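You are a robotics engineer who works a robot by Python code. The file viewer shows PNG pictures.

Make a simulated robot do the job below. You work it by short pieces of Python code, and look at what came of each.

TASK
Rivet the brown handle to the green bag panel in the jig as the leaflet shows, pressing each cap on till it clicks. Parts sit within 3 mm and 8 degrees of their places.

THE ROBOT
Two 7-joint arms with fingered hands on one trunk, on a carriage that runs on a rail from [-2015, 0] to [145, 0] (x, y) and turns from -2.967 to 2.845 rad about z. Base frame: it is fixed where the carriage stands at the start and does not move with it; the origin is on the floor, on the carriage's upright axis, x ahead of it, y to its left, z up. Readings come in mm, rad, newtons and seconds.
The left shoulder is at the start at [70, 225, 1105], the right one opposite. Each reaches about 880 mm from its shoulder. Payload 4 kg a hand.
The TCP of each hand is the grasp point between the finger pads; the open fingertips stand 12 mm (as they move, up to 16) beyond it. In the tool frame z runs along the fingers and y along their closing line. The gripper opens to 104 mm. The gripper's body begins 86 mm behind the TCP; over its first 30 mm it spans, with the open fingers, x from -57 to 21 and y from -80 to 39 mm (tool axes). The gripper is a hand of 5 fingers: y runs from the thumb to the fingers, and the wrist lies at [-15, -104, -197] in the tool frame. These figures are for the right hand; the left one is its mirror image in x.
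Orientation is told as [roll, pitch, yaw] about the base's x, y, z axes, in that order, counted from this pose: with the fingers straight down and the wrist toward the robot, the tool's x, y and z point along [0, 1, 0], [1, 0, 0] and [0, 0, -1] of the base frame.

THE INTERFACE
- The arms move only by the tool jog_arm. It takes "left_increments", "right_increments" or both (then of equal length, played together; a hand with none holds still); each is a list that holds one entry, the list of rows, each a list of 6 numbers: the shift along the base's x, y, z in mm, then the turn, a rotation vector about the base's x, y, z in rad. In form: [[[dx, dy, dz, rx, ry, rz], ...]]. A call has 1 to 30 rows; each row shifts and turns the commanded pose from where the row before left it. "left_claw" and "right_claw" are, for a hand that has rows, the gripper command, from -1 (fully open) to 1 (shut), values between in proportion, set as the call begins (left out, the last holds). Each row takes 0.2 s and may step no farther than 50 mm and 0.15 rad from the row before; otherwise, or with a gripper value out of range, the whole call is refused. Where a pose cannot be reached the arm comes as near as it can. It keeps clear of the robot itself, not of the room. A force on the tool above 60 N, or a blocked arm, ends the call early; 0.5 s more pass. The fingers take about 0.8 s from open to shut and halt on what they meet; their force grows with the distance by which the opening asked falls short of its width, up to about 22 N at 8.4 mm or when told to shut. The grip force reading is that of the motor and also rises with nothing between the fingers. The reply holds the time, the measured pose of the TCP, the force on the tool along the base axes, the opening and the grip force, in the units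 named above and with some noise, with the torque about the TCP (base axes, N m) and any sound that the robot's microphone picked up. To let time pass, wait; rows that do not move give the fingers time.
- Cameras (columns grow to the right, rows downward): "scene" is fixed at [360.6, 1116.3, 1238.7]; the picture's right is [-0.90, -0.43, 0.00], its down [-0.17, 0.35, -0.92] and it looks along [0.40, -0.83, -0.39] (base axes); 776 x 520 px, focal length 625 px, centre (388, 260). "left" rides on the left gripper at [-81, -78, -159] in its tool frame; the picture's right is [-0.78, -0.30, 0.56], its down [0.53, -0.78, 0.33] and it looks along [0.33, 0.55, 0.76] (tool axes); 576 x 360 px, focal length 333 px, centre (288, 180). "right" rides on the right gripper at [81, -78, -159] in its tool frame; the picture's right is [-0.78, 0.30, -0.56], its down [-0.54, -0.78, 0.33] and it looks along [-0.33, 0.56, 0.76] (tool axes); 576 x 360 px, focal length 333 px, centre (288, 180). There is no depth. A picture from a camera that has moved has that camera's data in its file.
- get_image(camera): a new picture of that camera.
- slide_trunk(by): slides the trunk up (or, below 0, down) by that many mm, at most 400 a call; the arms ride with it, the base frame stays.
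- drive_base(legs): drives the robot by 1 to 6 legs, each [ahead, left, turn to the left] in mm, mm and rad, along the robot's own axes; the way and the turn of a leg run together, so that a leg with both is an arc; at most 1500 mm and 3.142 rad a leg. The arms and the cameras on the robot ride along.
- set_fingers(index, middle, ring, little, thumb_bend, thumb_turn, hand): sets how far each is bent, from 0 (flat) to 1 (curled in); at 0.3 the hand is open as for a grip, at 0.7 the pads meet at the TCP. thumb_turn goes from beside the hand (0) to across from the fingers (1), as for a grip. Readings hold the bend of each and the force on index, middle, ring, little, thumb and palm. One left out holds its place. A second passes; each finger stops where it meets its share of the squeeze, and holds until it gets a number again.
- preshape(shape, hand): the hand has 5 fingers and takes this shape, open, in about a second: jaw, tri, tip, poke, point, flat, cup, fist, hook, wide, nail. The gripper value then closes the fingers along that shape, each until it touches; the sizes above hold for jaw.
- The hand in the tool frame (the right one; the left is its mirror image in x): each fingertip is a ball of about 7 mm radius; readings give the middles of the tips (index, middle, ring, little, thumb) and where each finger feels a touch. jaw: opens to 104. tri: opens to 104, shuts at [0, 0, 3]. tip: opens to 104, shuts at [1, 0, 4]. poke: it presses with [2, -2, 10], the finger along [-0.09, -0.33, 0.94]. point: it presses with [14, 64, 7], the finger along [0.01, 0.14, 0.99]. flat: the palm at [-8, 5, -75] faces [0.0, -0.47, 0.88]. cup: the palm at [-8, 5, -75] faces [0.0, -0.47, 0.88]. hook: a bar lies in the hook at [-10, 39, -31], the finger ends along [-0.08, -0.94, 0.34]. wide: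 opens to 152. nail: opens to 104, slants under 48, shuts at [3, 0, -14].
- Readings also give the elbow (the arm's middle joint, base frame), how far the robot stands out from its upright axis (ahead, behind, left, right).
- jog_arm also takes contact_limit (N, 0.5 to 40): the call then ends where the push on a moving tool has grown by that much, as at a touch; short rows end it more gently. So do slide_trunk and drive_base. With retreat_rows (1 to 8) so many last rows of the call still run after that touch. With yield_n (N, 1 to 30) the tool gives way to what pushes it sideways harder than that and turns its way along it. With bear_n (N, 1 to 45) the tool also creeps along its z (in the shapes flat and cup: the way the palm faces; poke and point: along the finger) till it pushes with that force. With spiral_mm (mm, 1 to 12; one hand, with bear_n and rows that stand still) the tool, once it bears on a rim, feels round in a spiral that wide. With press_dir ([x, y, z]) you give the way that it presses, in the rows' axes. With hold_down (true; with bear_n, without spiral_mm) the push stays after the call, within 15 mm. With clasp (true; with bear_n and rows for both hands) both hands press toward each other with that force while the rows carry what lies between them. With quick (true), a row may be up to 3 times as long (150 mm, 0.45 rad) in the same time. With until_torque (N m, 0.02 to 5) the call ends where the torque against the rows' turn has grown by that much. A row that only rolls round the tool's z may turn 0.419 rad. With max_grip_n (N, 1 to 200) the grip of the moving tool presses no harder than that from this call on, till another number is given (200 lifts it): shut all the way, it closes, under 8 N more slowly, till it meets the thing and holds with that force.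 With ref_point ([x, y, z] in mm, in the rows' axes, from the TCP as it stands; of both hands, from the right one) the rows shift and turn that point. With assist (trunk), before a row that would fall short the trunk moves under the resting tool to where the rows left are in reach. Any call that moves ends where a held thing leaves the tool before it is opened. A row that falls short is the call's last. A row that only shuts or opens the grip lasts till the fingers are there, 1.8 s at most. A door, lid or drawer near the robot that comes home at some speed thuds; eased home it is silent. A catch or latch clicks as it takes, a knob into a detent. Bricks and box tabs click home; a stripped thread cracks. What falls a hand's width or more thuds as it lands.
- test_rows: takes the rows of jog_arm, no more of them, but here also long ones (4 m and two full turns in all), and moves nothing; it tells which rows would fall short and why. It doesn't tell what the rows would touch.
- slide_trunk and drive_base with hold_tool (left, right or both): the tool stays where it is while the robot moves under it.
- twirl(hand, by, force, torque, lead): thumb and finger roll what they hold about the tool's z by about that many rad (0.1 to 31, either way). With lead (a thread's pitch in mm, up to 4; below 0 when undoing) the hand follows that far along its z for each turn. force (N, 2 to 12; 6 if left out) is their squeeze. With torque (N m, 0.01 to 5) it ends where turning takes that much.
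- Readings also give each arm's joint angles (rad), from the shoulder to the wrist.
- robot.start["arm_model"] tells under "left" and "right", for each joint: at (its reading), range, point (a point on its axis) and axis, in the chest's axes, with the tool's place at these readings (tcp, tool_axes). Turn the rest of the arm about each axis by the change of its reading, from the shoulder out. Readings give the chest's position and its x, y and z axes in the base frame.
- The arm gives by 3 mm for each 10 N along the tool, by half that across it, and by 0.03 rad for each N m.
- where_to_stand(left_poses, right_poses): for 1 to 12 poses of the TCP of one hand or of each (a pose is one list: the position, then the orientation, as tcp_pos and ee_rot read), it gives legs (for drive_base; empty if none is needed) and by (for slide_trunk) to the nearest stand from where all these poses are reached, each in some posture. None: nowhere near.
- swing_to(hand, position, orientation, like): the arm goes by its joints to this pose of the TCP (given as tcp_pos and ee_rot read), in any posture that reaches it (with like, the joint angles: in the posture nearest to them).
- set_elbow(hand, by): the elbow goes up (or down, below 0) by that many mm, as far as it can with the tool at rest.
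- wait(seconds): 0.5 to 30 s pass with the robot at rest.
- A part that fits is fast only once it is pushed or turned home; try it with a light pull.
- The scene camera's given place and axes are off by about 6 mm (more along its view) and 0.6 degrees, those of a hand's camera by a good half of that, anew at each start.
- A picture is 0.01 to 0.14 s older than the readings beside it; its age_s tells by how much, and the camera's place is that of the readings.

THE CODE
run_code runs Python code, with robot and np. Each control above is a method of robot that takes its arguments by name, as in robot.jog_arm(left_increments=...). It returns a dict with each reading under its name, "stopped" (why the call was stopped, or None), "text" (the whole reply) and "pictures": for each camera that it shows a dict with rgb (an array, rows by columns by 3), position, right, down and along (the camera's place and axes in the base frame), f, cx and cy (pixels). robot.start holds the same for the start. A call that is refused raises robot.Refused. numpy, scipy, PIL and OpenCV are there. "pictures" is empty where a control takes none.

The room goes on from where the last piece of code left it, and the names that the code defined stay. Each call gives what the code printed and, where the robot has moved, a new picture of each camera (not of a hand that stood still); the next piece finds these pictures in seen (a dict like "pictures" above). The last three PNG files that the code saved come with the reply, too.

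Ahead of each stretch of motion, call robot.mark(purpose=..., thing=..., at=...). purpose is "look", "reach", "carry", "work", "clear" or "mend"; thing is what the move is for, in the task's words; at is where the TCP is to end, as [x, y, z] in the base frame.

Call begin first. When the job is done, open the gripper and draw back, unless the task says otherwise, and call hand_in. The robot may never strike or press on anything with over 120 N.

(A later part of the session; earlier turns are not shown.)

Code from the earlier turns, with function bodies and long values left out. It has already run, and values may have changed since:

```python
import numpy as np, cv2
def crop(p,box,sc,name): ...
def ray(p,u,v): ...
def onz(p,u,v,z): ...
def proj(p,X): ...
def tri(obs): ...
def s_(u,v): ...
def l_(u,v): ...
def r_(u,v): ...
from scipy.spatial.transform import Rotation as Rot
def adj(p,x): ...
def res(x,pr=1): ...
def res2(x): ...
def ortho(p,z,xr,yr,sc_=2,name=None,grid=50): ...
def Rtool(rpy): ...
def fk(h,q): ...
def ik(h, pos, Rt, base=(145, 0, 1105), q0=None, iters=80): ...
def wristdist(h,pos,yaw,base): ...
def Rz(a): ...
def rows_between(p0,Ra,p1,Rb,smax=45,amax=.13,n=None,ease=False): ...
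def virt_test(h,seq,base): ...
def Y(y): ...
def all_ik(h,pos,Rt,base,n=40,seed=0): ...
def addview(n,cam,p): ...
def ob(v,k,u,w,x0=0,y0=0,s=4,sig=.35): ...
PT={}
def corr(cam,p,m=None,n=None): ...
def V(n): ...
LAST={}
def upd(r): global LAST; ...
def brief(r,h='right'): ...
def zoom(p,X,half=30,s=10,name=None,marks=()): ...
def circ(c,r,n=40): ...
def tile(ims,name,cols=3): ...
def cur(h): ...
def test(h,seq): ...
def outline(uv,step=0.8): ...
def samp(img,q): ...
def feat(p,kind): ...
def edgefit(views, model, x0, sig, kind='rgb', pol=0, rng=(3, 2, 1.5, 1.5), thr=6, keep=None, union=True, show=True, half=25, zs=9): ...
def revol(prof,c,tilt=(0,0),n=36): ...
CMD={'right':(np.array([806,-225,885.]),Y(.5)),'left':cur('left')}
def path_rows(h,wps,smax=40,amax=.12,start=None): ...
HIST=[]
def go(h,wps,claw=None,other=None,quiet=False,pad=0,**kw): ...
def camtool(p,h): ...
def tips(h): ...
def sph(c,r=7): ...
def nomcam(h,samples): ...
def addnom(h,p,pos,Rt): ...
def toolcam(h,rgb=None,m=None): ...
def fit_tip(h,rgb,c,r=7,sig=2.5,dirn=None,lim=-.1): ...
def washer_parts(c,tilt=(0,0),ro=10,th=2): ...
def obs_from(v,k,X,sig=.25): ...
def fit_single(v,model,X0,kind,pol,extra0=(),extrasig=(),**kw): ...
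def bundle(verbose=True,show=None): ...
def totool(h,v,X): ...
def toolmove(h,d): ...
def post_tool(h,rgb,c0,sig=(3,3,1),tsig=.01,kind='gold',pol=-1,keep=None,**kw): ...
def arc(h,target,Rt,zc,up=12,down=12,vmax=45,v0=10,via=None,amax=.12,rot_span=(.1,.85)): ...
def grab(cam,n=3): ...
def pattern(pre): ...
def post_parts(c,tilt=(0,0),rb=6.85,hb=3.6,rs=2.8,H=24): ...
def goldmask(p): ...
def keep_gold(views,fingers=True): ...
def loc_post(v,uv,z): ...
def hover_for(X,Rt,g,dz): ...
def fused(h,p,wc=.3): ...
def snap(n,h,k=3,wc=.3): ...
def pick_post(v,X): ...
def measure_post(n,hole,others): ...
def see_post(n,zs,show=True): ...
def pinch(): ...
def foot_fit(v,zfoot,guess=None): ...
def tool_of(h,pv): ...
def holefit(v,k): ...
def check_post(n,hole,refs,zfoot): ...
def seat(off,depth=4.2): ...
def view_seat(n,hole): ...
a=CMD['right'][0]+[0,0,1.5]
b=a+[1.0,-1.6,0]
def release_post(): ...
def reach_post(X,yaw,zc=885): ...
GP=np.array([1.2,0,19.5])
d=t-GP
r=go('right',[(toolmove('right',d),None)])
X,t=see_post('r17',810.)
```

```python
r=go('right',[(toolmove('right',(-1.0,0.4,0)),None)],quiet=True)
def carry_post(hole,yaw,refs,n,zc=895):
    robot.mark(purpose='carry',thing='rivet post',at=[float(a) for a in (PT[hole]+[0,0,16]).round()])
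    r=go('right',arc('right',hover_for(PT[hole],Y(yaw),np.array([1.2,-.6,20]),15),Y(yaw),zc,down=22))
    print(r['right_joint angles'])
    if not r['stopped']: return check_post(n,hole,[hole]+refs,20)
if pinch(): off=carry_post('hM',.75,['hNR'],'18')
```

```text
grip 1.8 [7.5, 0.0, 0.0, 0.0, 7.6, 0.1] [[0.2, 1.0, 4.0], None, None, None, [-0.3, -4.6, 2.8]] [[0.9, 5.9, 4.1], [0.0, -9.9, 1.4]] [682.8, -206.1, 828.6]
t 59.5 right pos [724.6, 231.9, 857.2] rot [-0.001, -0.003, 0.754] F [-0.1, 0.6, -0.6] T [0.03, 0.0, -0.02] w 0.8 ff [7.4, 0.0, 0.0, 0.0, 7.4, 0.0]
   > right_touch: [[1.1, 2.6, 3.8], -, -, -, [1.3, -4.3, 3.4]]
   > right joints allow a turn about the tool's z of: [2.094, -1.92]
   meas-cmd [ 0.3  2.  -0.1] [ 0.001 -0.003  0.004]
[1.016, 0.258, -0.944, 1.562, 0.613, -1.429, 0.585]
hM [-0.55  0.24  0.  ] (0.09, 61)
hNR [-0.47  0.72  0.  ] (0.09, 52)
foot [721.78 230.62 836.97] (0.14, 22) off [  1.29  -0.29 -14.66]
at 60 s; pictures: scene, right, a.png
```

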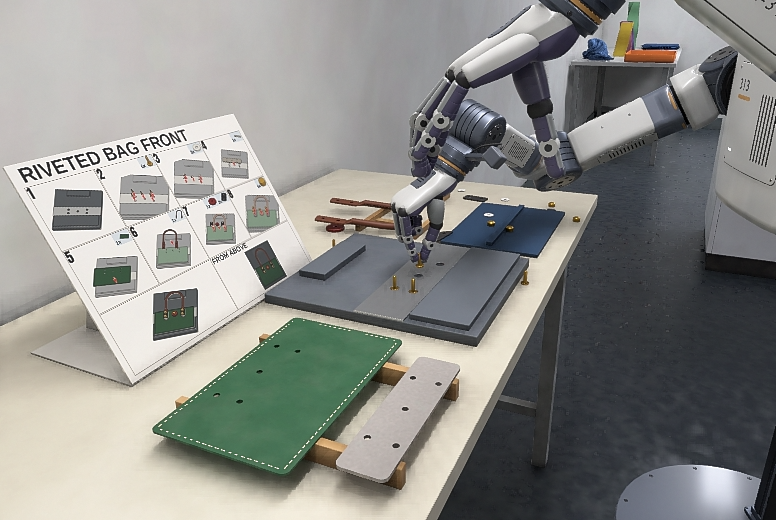

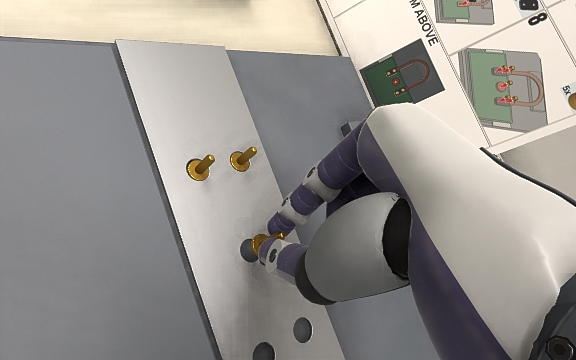

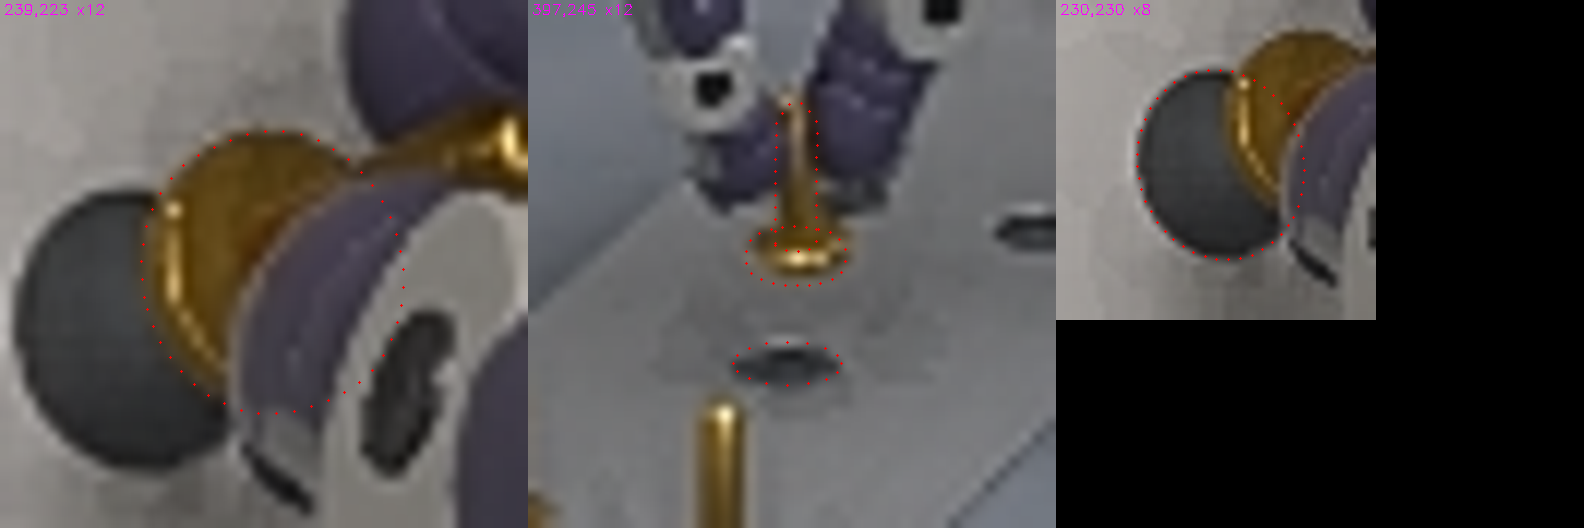

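```python
def seat(off):
    a=CMD['right'][0]+[off[0],off[1],-5]; b=CMD['right'][0]+[off[0],off[1],off[2]+1]
    r=go('right',[(a,None,5),(b,None,4),(b+[0,0,-10],None,1)],contact_limit=2.5); return r
r=seat([1.8,-.4,-15.3]); view_seat('19','hM')
```

```text
STOPPED: stopped in row 13 (right hand): the force on the tool changed by as much as was asked; the commanded pose now lies on the row's line, as far along as the tool got
t 62.6 right pos [727.6, 230.3, 838.3] rot [-0.001, -0.003, 0.754] F [0.1, -0.3, 0.7] T [0.01, -0.02, -0.03] w 0.8 ff [7.6, 0.0, 0.0, 0.0, 7.5, 0.1]
   > right_touch: [[0.7, 1.8, 4.0], -, -, -, [1.3, -4.0, 3.3]]
   > right joints allow a turn about the tool's z of: [1.222, -1.92]
   > stopped in row 13 (right hand): the force on the tool changed by as much as was asked; the commanded pose now lies on the row's line, as far along as the tool got
   meas-cmd [1.5 0.8 5.3] [ 0.001 -0.003  0.004]
at 63 s; pictures: scene, right, a.png
```

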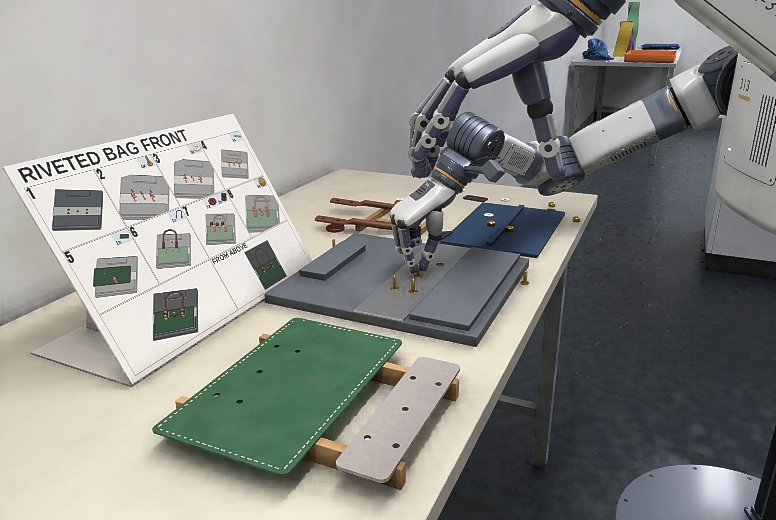

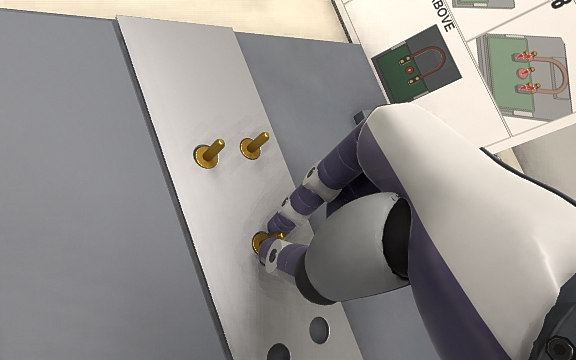

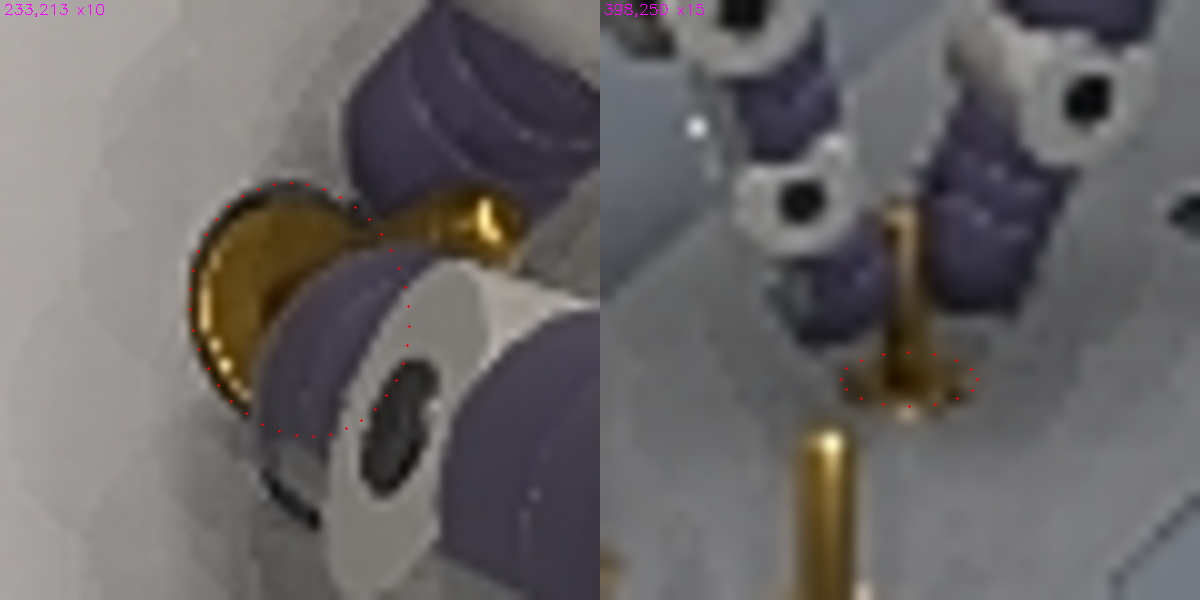

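```python
def YT(yaw,tilt): 
    Rt=Y(yaw); return Rot.from_rotvec(-tilt*Rt[:,1]).as_matrix()@Rt
print(YT(1.57,.4).round(2))
PG=np.array([1.2,0,4.])
def at(X,Rt,g=PG): return np.array(X,float)-Rt@g
for yaw,tl in [(1.57,.3),(1.57,.4),(1.57,.5),(1.45,.35)]:
    Rt=YT(yaw,tl); Tp=at([934,142,818],Rt); R2=YT(.9,tl)
    print(yaw,tl,test('right',[(CMD['right'][0]+[0,0,40],CMD['right'][1]),(Tp+[0,0,50],Rt),(Tp,Rt),(Tp+[0,0,50],Rt),(at([739,170,870],R2),R2),(at([739,170,835],R2),R2)]))
```

```text
[[-0.92  0.    0.39]
 [ 0.    1.   -0.  ]
 [-0.39  0.   -0.92]]
1.57 0.3 every row is in reach
1.57 0.4 every row is in reach
1.57 0.5 every row is in reach
1.45 0.35 every row is in reach
at 63 s; pictures: scene
```

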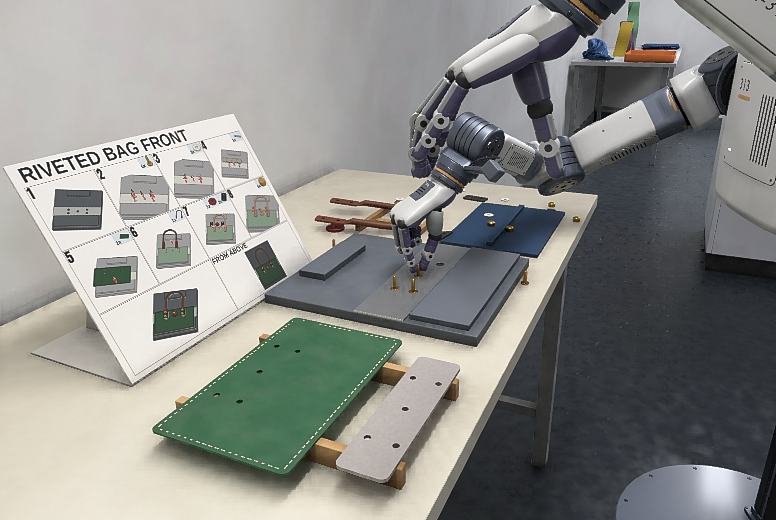

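```python
release_post()
R2=YT(1.57,.33); T_=at([934.3,142,818],R2)
robot.mark(purpose='reach',thing='rivet post',at=[float(a) for a in T_.round()])
r=go('right',arc('right',T_+[0,0,20],R2,880,up=22,down=15,v0=8,rot_span=(.2,.9))); print(r['right_joint angles'])
snap('r20','right'); addview('s20','scene',grab('scene',4))
pv=V('r20'); X0=np.array([934,142.1,801.2])
tile([zoom(pv,X0+[0,0,15],40,10,marks=[outline(proj(pv,m),1.5)[0] for m in post_parts(X0)]+[np.linspace([923,100,817.3],[923,200,817.3],30)]),zoom(V('s20'),X0+[0,0,25],25,16)],'a.png')
```

```text
open 20.7
t 66.7 right pos [933.0, 143.6, 842.9] rot [-0.328, -0.003, 1.563] F [0.2, 0.1, 0.3] T [-0.03, 0.0, 0.01] w 20.7 ff [0.0, 0.0, 0.0, 0.0, 0.1, 0.0]
   > right joints allow a turn about the tool's z of: [2.443, -0.175]
   meas-cmd [-1.1  1.6  0.7] [ 0.003  0.002 -0.007]
[1.229, 0.267, -0.81, 0.689, 1.234, -1.086, -1.124]
at 67 s; pictures: scene, right, a.png
```

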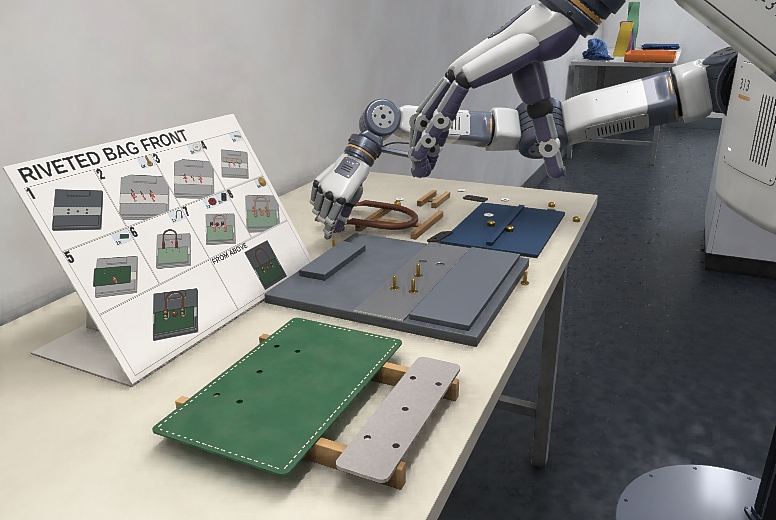

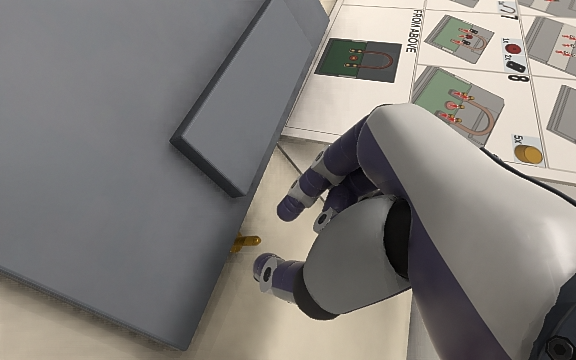

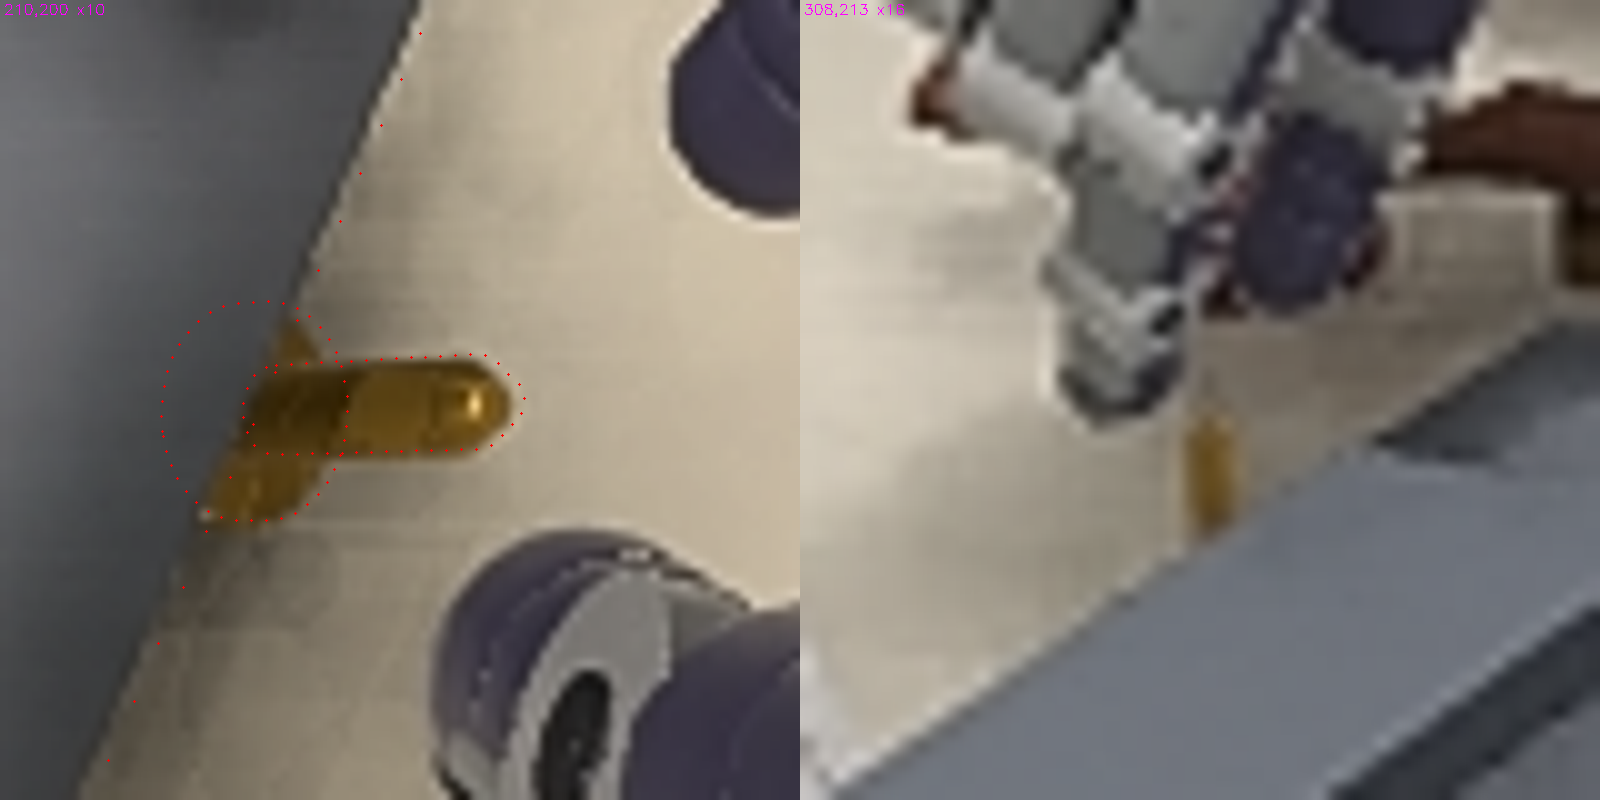

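```python
def see_p2(v):
    pv=V(v); G=goldmask(pv)[...,None]; B=pv['rgb'].astype(float)
    X,e,q,im=fit_single(v,lambda c:post_parts(c),[933.5,142,801.2],'blue',1,rng=(4,3,2,1.5),half=40,zs=10,keep=lambda vi,j,q,n:(samp(G,q+n*3)[:,0]>.07)&(samp(B,q+n*3)[:,0]>110))
    t=totool('right',v,X+[0,0,16.8]); print(X.round(2),q,t.round(2)); tile([im],'a.png'); return X,t
X,t=see_p2('r20')
a=toolmove('right',t-PG)
r=go('right',[(a+[0,0,12],None,5),(a,None,3)],contact_limit=3)
snap('r21','right'); X,t=see_p2('r21')
```

```text
[933.15 141.24 801.2 ] (0.19, 53) [ 7.93 -2.07 22.96]
t 68.3 right pos [934.3, 139.9, 821.8] rot [-0.328, -0.001, 1.561] F [-0.9, -0.2, -0.7] T [-0.01, 0.03, -0.01] w 20.7 ff [0.0, 0.0, 0.1, 0.1, 0.0, 0.0]
   > right joints allow a turn about the tool's z of: [2.443, -0.175]
   meas-cmd [ 0.4 -0.  -0.3] [ 0.001  0.002 -0.009]
[934.01 140.71 801.2 ] (0.1, 48) [1.47 0.64 4.01]
at 68 s; pictures: scene, right, a.png
```

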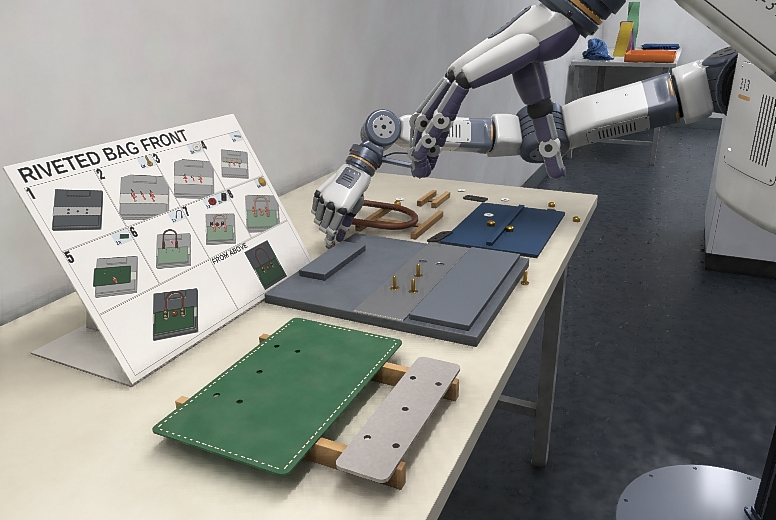

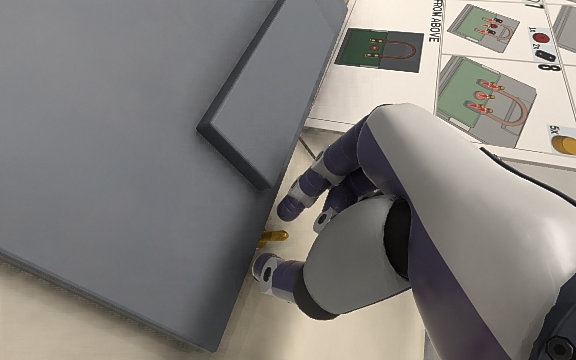

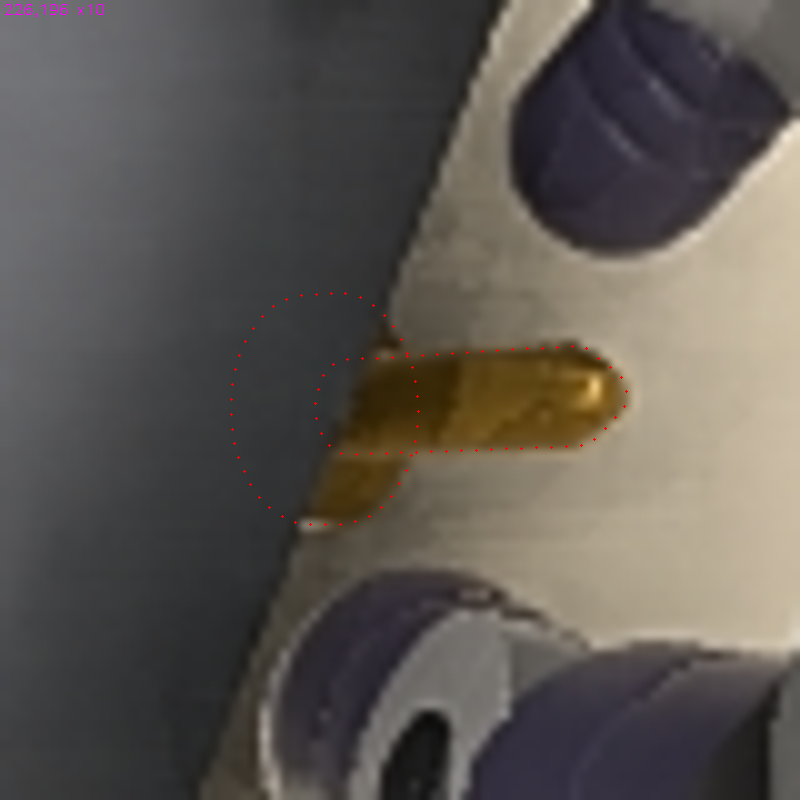

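```python
ft=totool('right','r21',X); print(ft)
def check_post(n,hole,refs,ft):
    snap('r'+n,'right',wc=.1); addview('s'+n,'scene',grab('scene',3)); ds=[];o=[]
    for k in refs:
        X,e,q,im=holefit('r'+n,k); print(k,(X-PT[k]).round(2),q); o.append(im)
        if q[1]>40: ds.append(X-PT[k])
    d=ds[0] if ds else np.zeros(3); pos,Rt=tool_of('right',V('r'+n))
    Xf,q,im=foot_fit('r'+n,0,pos+Rt@ft); Xf=Xf-d; off=PT[hole]-Xf; print('foot',Xf.round(2),q,'off',off.round(2))
    s_=V('s'+n); tile([im,zoom(s_,Xf+[0,0,0],22,12,marks=[outline(proj(s_,m),1)[0] for m in post_parts(Xf)]+[circ(PT[hole],7.5,16)])]+o[:1],'a.png'); return off
def carry_post(hole,Rt,refs,n,ft,zc=895,up=12):
    robot.mark(purpose='carry',thing='rivet post',at=[float(a) for a in (PT[hole]+[0,0,16]).round()])
    r=go('right',arc('right',hover_for(PT[hole],Rt,ft,15),Rt,zc,down=22,up=up,rot_span=(.25,.85)))
    if not r['stopped']: return check_post(n,hole,[hole]+refs,ft)
if pinch(): off=carry_post('hFR',YT(1.0,.33),['hNR'],'22',ft+[0,-1.2,0],zc=880,up=25)
```

```text
[ 6.87358652  0.61939569 19.92057568]
grip 0.2 [0.1, 0.0, 0.0, 0.0, 0.0, 0.0] None [[2.1, 1.4, 2.8], [-1.4, -7.0, 1.6]] [934.2, 139.9, 822.0]
at 70 s; pictures: scene, right
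```

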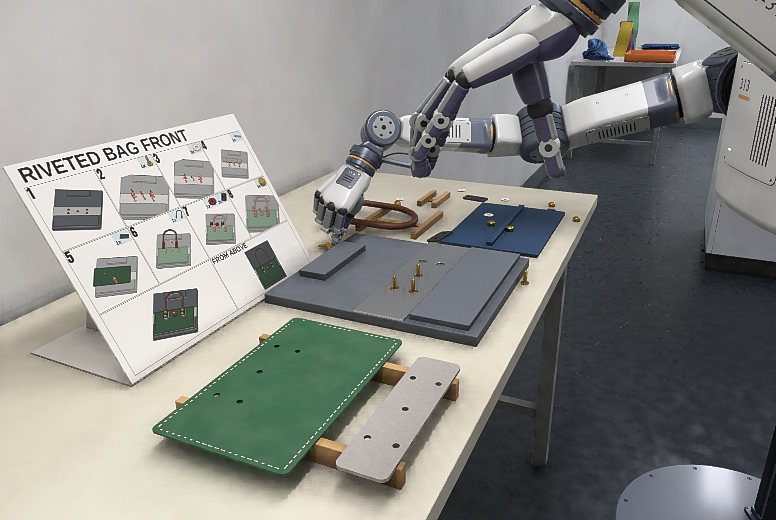

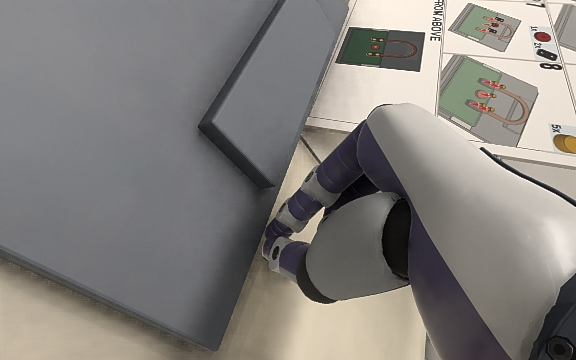

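```python
addview('s22','scene',grab('scene',6)); snap('r22','right')
crop(V('s22'),(300,220,360,265),20,'a.png')
print(HIST[-1][2]['right_fingertips'],HIST[-1][2]['right_bend'])
print(onz(V('s22'),325,245,805))
```

```text
[[2.1, 1.4, 2.8], [-7.4, -4.7, -54.9], [-26.0, -6.9, -62.1], [-35.7, -7.8, -67.1], [-1.4, -7.0, 1.6]] [0.71, 0.98, 0.99, 1.0, 0.69, 1.0]
[962.29428818 128.61363271 805.        ]
at 70 s; pictures: a.png
```

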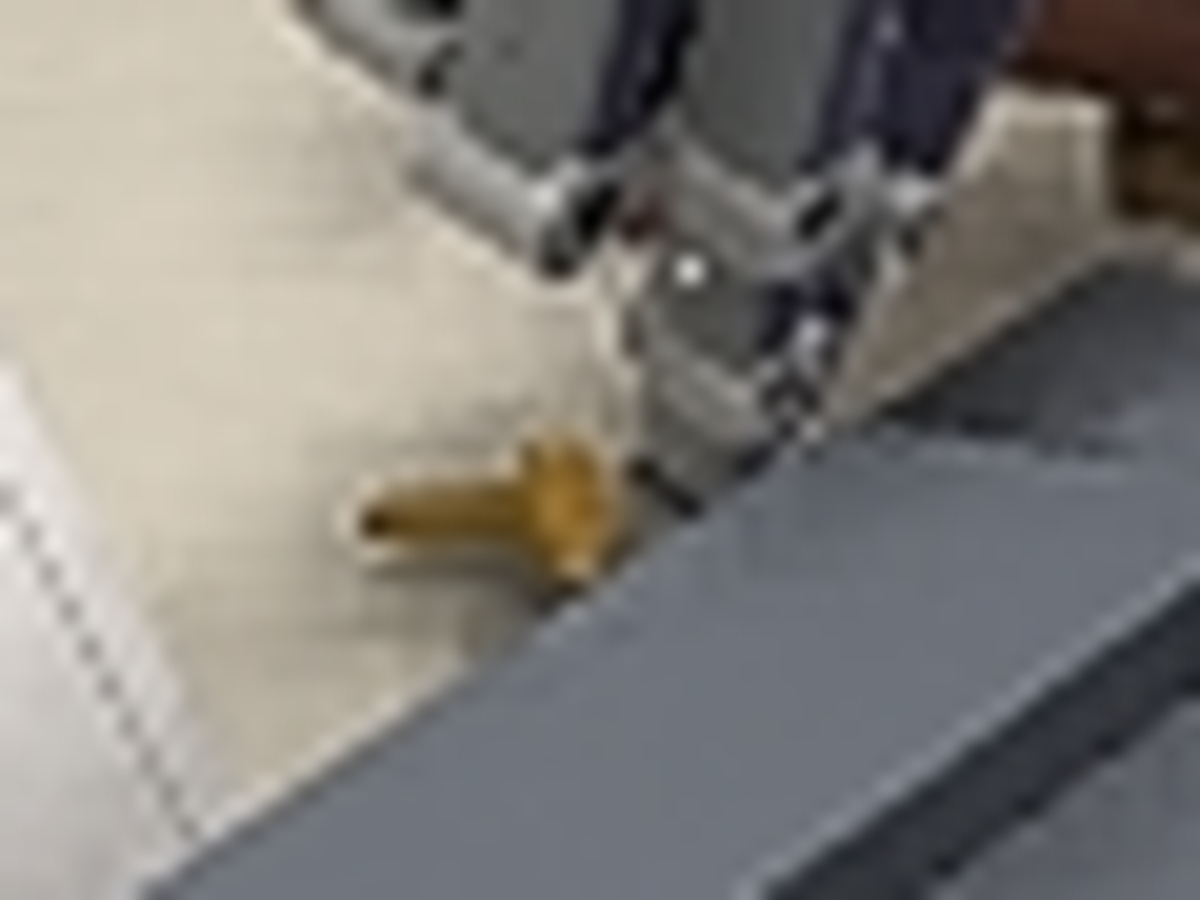

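```python
sv=V('s22')
def lying(x,z0=801.0,el=-.195):
    u=np.array([np.cos(x[2])*np.cos(el),np.sin(x[2])*np.cos(el),np.sin(el)]); ax=np.cross([0,0,1],u); rv=ax/np.linalg.norm(ax)*np.arccos(u[2])
    c=np.array([x[0],x[1],z0+6.85*np.cos(el)+.3]); Rm=Rot.from_rotvec(rv).as_matrix()
    return [m@Rm.T+c for m in post_parts((0,0,0))]
f0=onz(sv,329.2,245.4,808); t0_=onz(sv,318,246.2,803.3); print(f0,t0_)
x,q,ims=edgefit([sv],lambda x:lying(x),[f0[0],f0[1],np.arctan2(*(t0_-f0)[[1,0]])],[4,4,.3],'gold',-1,rng=(2,1.5,1.5),half=15,zs=25); print(x,q); tile(ims,'a.png')
LP=x
for hd in (.8,1.0):
    for zt in (1105,1050):
        qq,e,er=ik('right',(968,130,800),Y(1.57+x[2]),(145,hd,zt),LAST['right_joint angles'],200); print(hd,zt,qq.round(2),round(e,1))
for hd in (.38,.7,1.0):
  for yaw in (1.3,1.57,1.9,2.2):
    qq,e,er=ik('right',(635,230,840),YT(yaw,1.15),(145,hd,1105),LAST['right_joint angles'],200); t_,Rm,ps,ax=fk('right',qq); print(hd,yaw,qq.round(2),round(e,1),(Rz(hd)@ps[3]+[145,0,1105]).round(),(Rz(hd)@ps[5]+[145,0,1105]).round(),(np.array([635,230,840])+YT(yaw,1.15)@[81,-78,-159]).round())
```

```text
[949.50827058 134.14142088 808.        ] [973.98253341 135.82905253 803.3       ]
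[949.50827058 134.14142088   0.06884638] (0.3, 37)
0.8 1105 [ 1.22  0.69 -0.64  0.34  1.46 -1.37 -1.38] 0.1
0.8 1050 [ 1.25  0.74 -0.64  0.48  1.45 -1.45 -1.26] 0.0
1.0 1105 [ 0.86  1.06 -0.5   0.7   1.65 -1.35 -1.25] 0.1
1.0 1050 [ 0.93  1.1  -0.5   0.77  1.62 -1.43 -1.16] 0.1
0.38 1.3 [ 0.77  0.15 -1.34  1.87 -0.41 -1.57 -0.01] 0.0 [ 527. -124.  864.] [439. 176. 934.] [442. 203. 831.]
0.38 1.57 [ 0.68  0.29 -1.24  2.   -0.32 -1.27 -0.19] 0.0 [ 520. -178.  851.] [461. 126. 934.] [457. 152. 831.]
0.38 1.9 [ 0.59  0.44 -1.08  2.06 -0.02 -0.89 -0.52] 0.0 [ 512. -234.  848.] [504.  75. 934.] [492.  99. 831.]
0.38 2.2 [ 0.6   0.55 -1.    2.02  0.52 -0.62 -1.  ] 0.0 [ 520. -268.  865.] [556.  43. 934.] [537.  62. 831.]
0.7 1.3 [ 0.72  0.48 -1.27  2.11 -0.42 -1.77  0.09] 0.0 [593. -99. 875.] [439. 176. 934.] [442. 203. 831.]
0.7 1.57 [ 0.59  0.63 -1.16  2.23 -0.38 -1.44 -0.04] 0.0 [ 589. -161.  872.] [461. 126. 934.] [457. 152. 831.]
0.7 1.9 [ 0.43  0.8  -0.95  2.29 -0.19 -0.98 -0.24] 0.1 [ 580. -233.  884.] [504.  75. 934.] [492.  99. 831.]
0.7 2.2 [ 0.33  0.93 -0.77  2.25  0.22 -0.58 -0.6 ] 0.0 [ 578. -276.  907.] [556.  43. 934.] [537.  62. 831.]
1.0 1.3 [ 0.59  0.81 -1.19  2.32 -0.42 -1.93  0.24] 0.0 [647. -67. 904.] [439. 176. 934.] [442. 203. 831.]
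1.0 1.57 [ 0.42  0.98 -1.06  2.43 -0.43 -1.59  0.18] 0.0 [ 651. -132.  922.] [461. 126. 934.] [457. 152. 831.]
1.0 1.9 [ 0.14  1.22 -0.81  2.47 -0.41 -1.08  0.19] 0.0 [ 654. -205.  977.] [504.  75. 934.] [492.  99. 831.]
1.0 2.2 [-0.25  1.42 -0.43  2.42 -0.5  -0.61  0.34] 0.0 [ 656. -241. 1044.] [556.  43. 934.] [537.  62. 831.]
at 70 s; pictures: a.png
```

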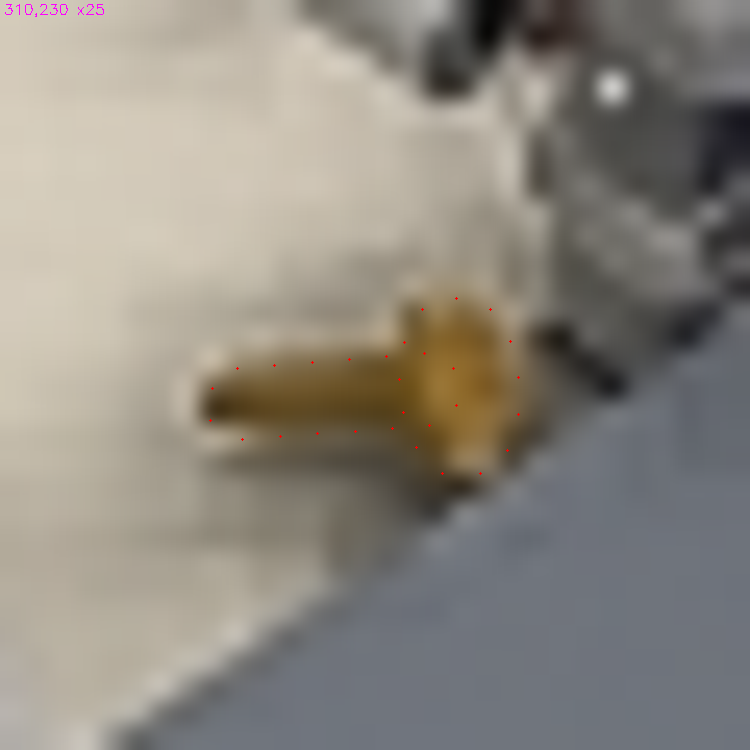

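```python
robot.mark(purpose='mend',thing='rivet post',at=[963,135,803])
r=go('right',[(CMD['right'][0]+[0,0,15],None,10),(CMD['right'][0]+[0,0,45],None,20)],claw=.55,quiet=True)
r=upd(robot.drive_base(legs=[[0,0,.55]],hold_tool='right')); brief(r); print(r['robot x, y, heading'],r['right_joint angles'],r['left_tcp_pos']); CMD['right']=cur('right'); CMD['left']=cur('left')
print(test('right',[((963,135,850),Y(1.62)),((963,135,795),Y(1.62))]))
r=upd(robot.preshape(shape='nail',hand='right')); print(r['right_fingertips'],r['right_width'])
r=go('right',[((963,135,838),Y(1.62),12)],claw=.6,pad=2); print(r['right_fingertips'],r['right_bend'],r['right_joint angles'])
snap('r23','right'); addview('s23','scene',grab('scene',4))
tile([zoom(V('r23'),[960,135,815],50,8,marks=[outline(proj(V('r23'),m),1.5)[0] for m in lying(LP)]),zoom(V('s23'),[960,135,825],25,16)],'a.png')
```

```text
t 76.2 right pos [934.0, 142.5, 867.5] rot [-0.329, 0.0, 1.571] F [0.1, -0.1, -0.2] T [-0.01, 0.0, -0.01] w 24.4 ff [0.1, 0.0, 0.1, 0.0, 0.0, 0.0]
[147.0, -1.7, 0.928] [0.661, 1.26, -0.524, 1.396, 1.497, -0.993, -0.815] [173.0, 674.1, 1098.1]
every row is in reach
[[-0.6, 58.1, 2.9], [-9.1, -3.5, -46.9], [-24.7, -6.9, -55.1], [-35.9, -8.0, -62.3], [1.1, -59.7, 1.9]] 97.5
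t 78.8 right pos [964.0, 134.5, 837.0] rot [0.001, -0.002, 1.621] F [0.5, 1.1, 0.7] T [0.04, 0.03, -0.02] w 25.6 ff [0.1, 0.0, 0.0, 0.0, 0.0, 0.0]
   > left_mean force: [-0.04, -0.07, -0.23]
   > right_mean force: [0.21, -0.07, -0.17]
   > right joints allow a turn about the tool's z of: [3.142, -0.175]
   meas-cmd [ 1.  -0.5 -1. ] [0.002 0.001 0.001]
[[1.3, 18.3, -13.5], [-8.8, -3.9, -46.9], [-24.7, -6.9, -55.1], [-35.9, -8.0, -62.3], [1.5, -19.5, -14.8]] [0.72, 0.93, 0.95, 0.96, 0.5, 1.0] [0.995, 0.993, -0.562, 0.744, 1.58, -1.389, -1.154]
at 79 s; pictures: scene, right, left, a.png
```

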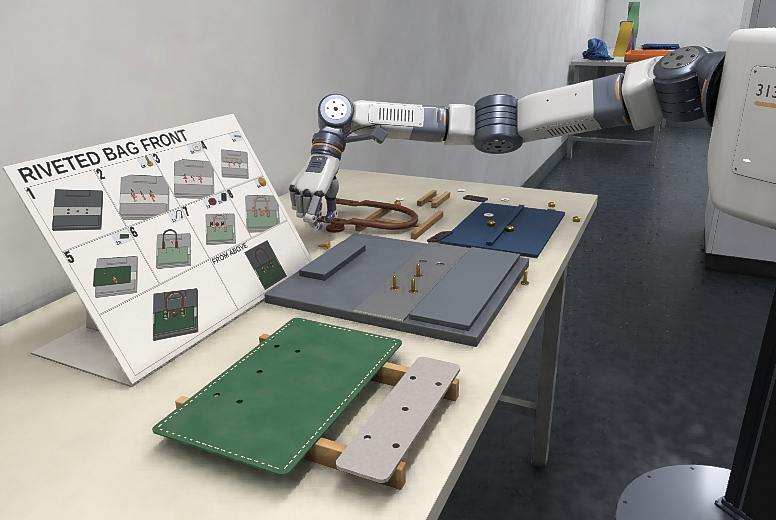

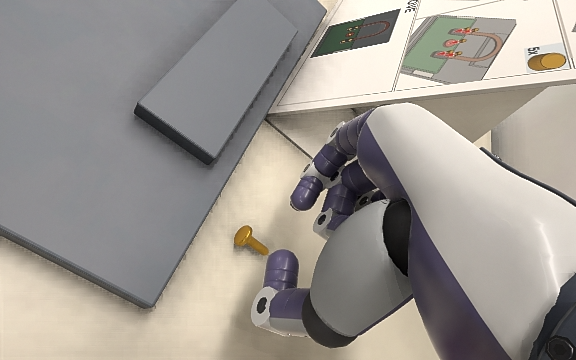

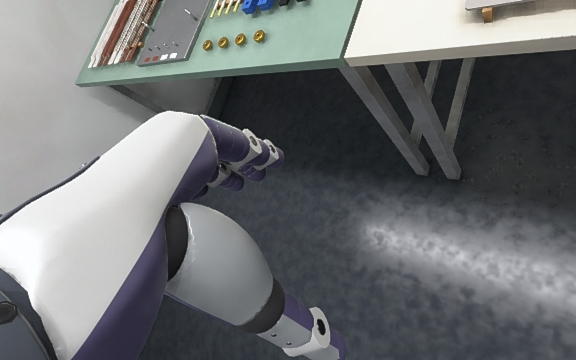

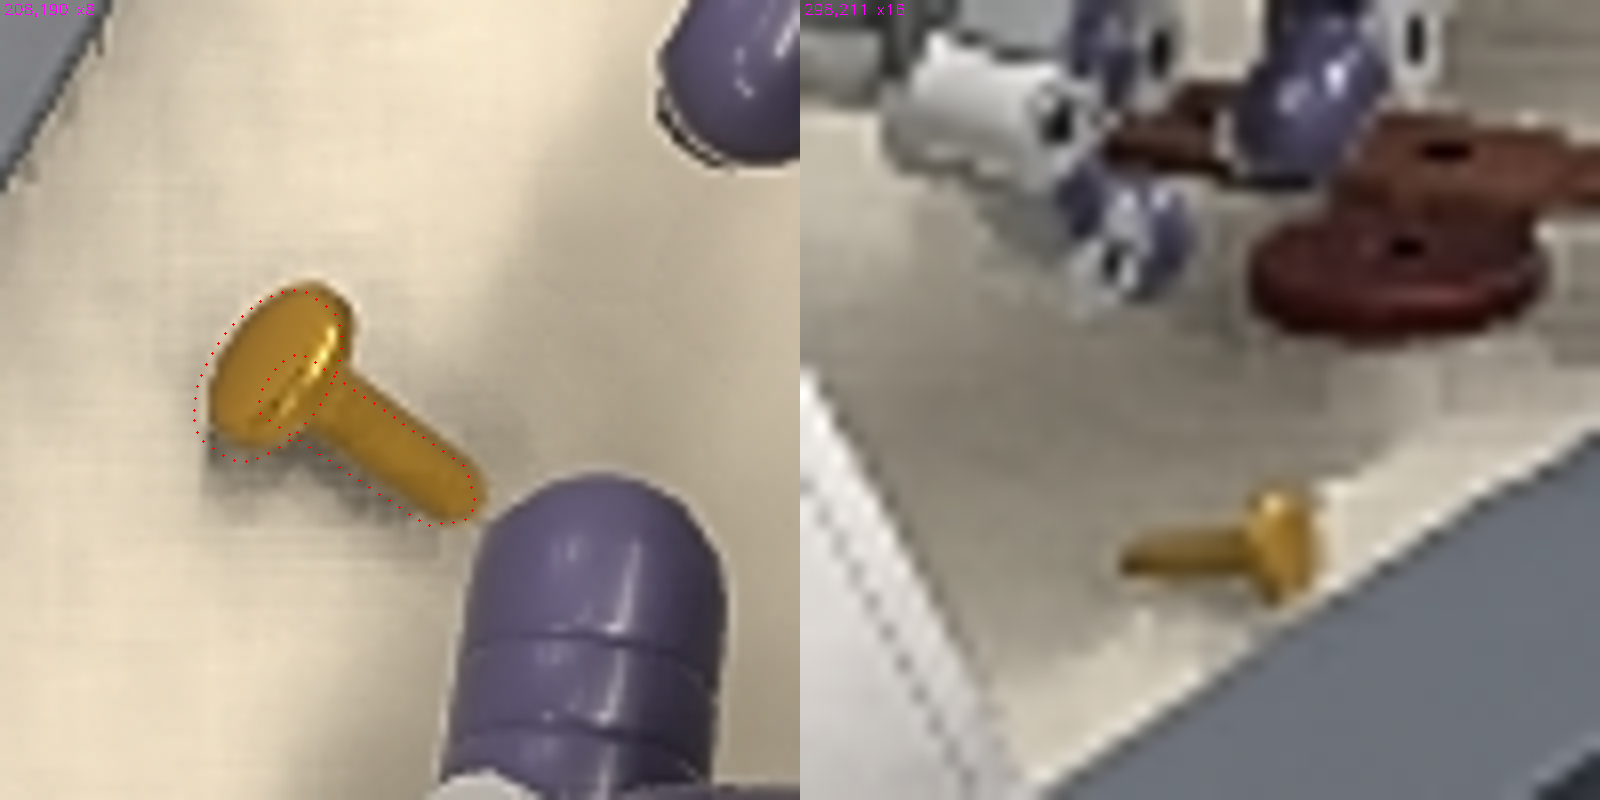

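```python
vs=[V('r23')]
x,q,ims=edgefit(vs,lambda x:lying(x),LP+[.5,.5,0],[4,4,.3],'blue',1,rng=(4,3,2,1.5),half=25,zs=12); print(x,q); LP=x
tp=np.array(LAST['right_fingertips']); rgb=V('r23')['rgb']
xx,uv,q,im=fit_tip('right',rgb,tp[0],r=6.6,dirn=(-.4,.9)); print(xx,q); ims.append(im)
xx,uv,q,im=fit_tip('right',rgb,tp[4],r=8.3,dirn=(0,-1),lim=.1); print(xx,q); ims.append(im)
tile(ims,'a.png')
u=np.array([np.cos(x[2]),np.sin(x[2]),0]); Pn=np.array([x[0],x[1],805])+u*13.5; print(Pn,totool('right','r23',Pn))
```

```text
[950.22978381 135.4865905    0.04257108] (0.11, 125)
[-0.7  -2.19  6.97] (0.31, 55)
[-1.2   1.16  8.13] (0.1, 60)
[963.71755265 136.06112654 805.        ] [-0.22394043  1.13644602 32.30142735]
at 79 s; pictures: a.png
```

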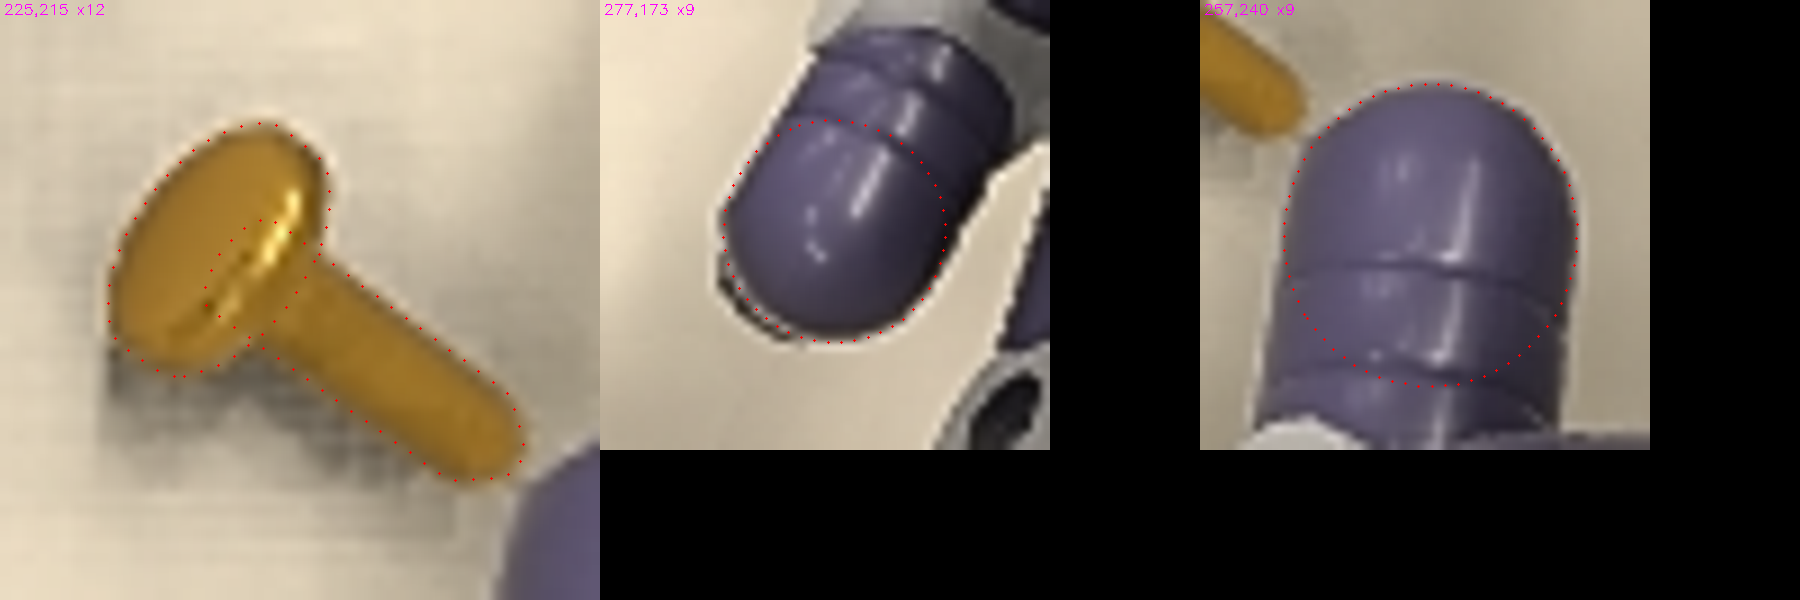

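```python
NG=np.array([2.6,0,0.])
t=totool('right','r23',Pn); a=toolmove('right',(t[0]-NG[0],t[1]-NG[1],0)); a[2]=CMD['right'][0][2]-(tool_of('right',V('r23'))[0][2]-801)
r=go('right',[(a+[0,0,12],None,13),(a,None,6)]); print(r['right_fingertips'][::4])
snap('r24','right'); pv=V('r24')
x,q,ims=edgefit([pv],lambda x:lying(x),LP,[4,4,.1],'blue',1,rng=(3,2,1.5),half=40,zs=10,keep=keep_gold([pv])); print(x,q)
Pn=np.array([x[0],x[1],805])+u*13.5; print(totool('right','r24',Pn)); tile(ims,'a.png')
```

```text
t 80.0 right pos [965.4, 135.9, 801.1] rot [0.001, -0.003, 1.62] F [-0.2, -0.5, 0.1] T [0.02, 0.0, 0.02] w 21.3 ff [0.0, 0.0, 0.0, 0.0, 0.0, 0.2]
   > right joints allow a turn about the tool's z of: [2.967, -0.175]
   meas-cmd [-0.4 -0.4 -0.6] [0.003 0.001 0.   ]
[[3.1, 19.0, -13.5], [2.0, -18.3, -14.4]]
[950.4218736  135.57821553   0.04285791] (0.5, 133)
[ 2.12030835  0.14206365 -3.91761599]
at 80 s; pictures: scene, right, a.png
```

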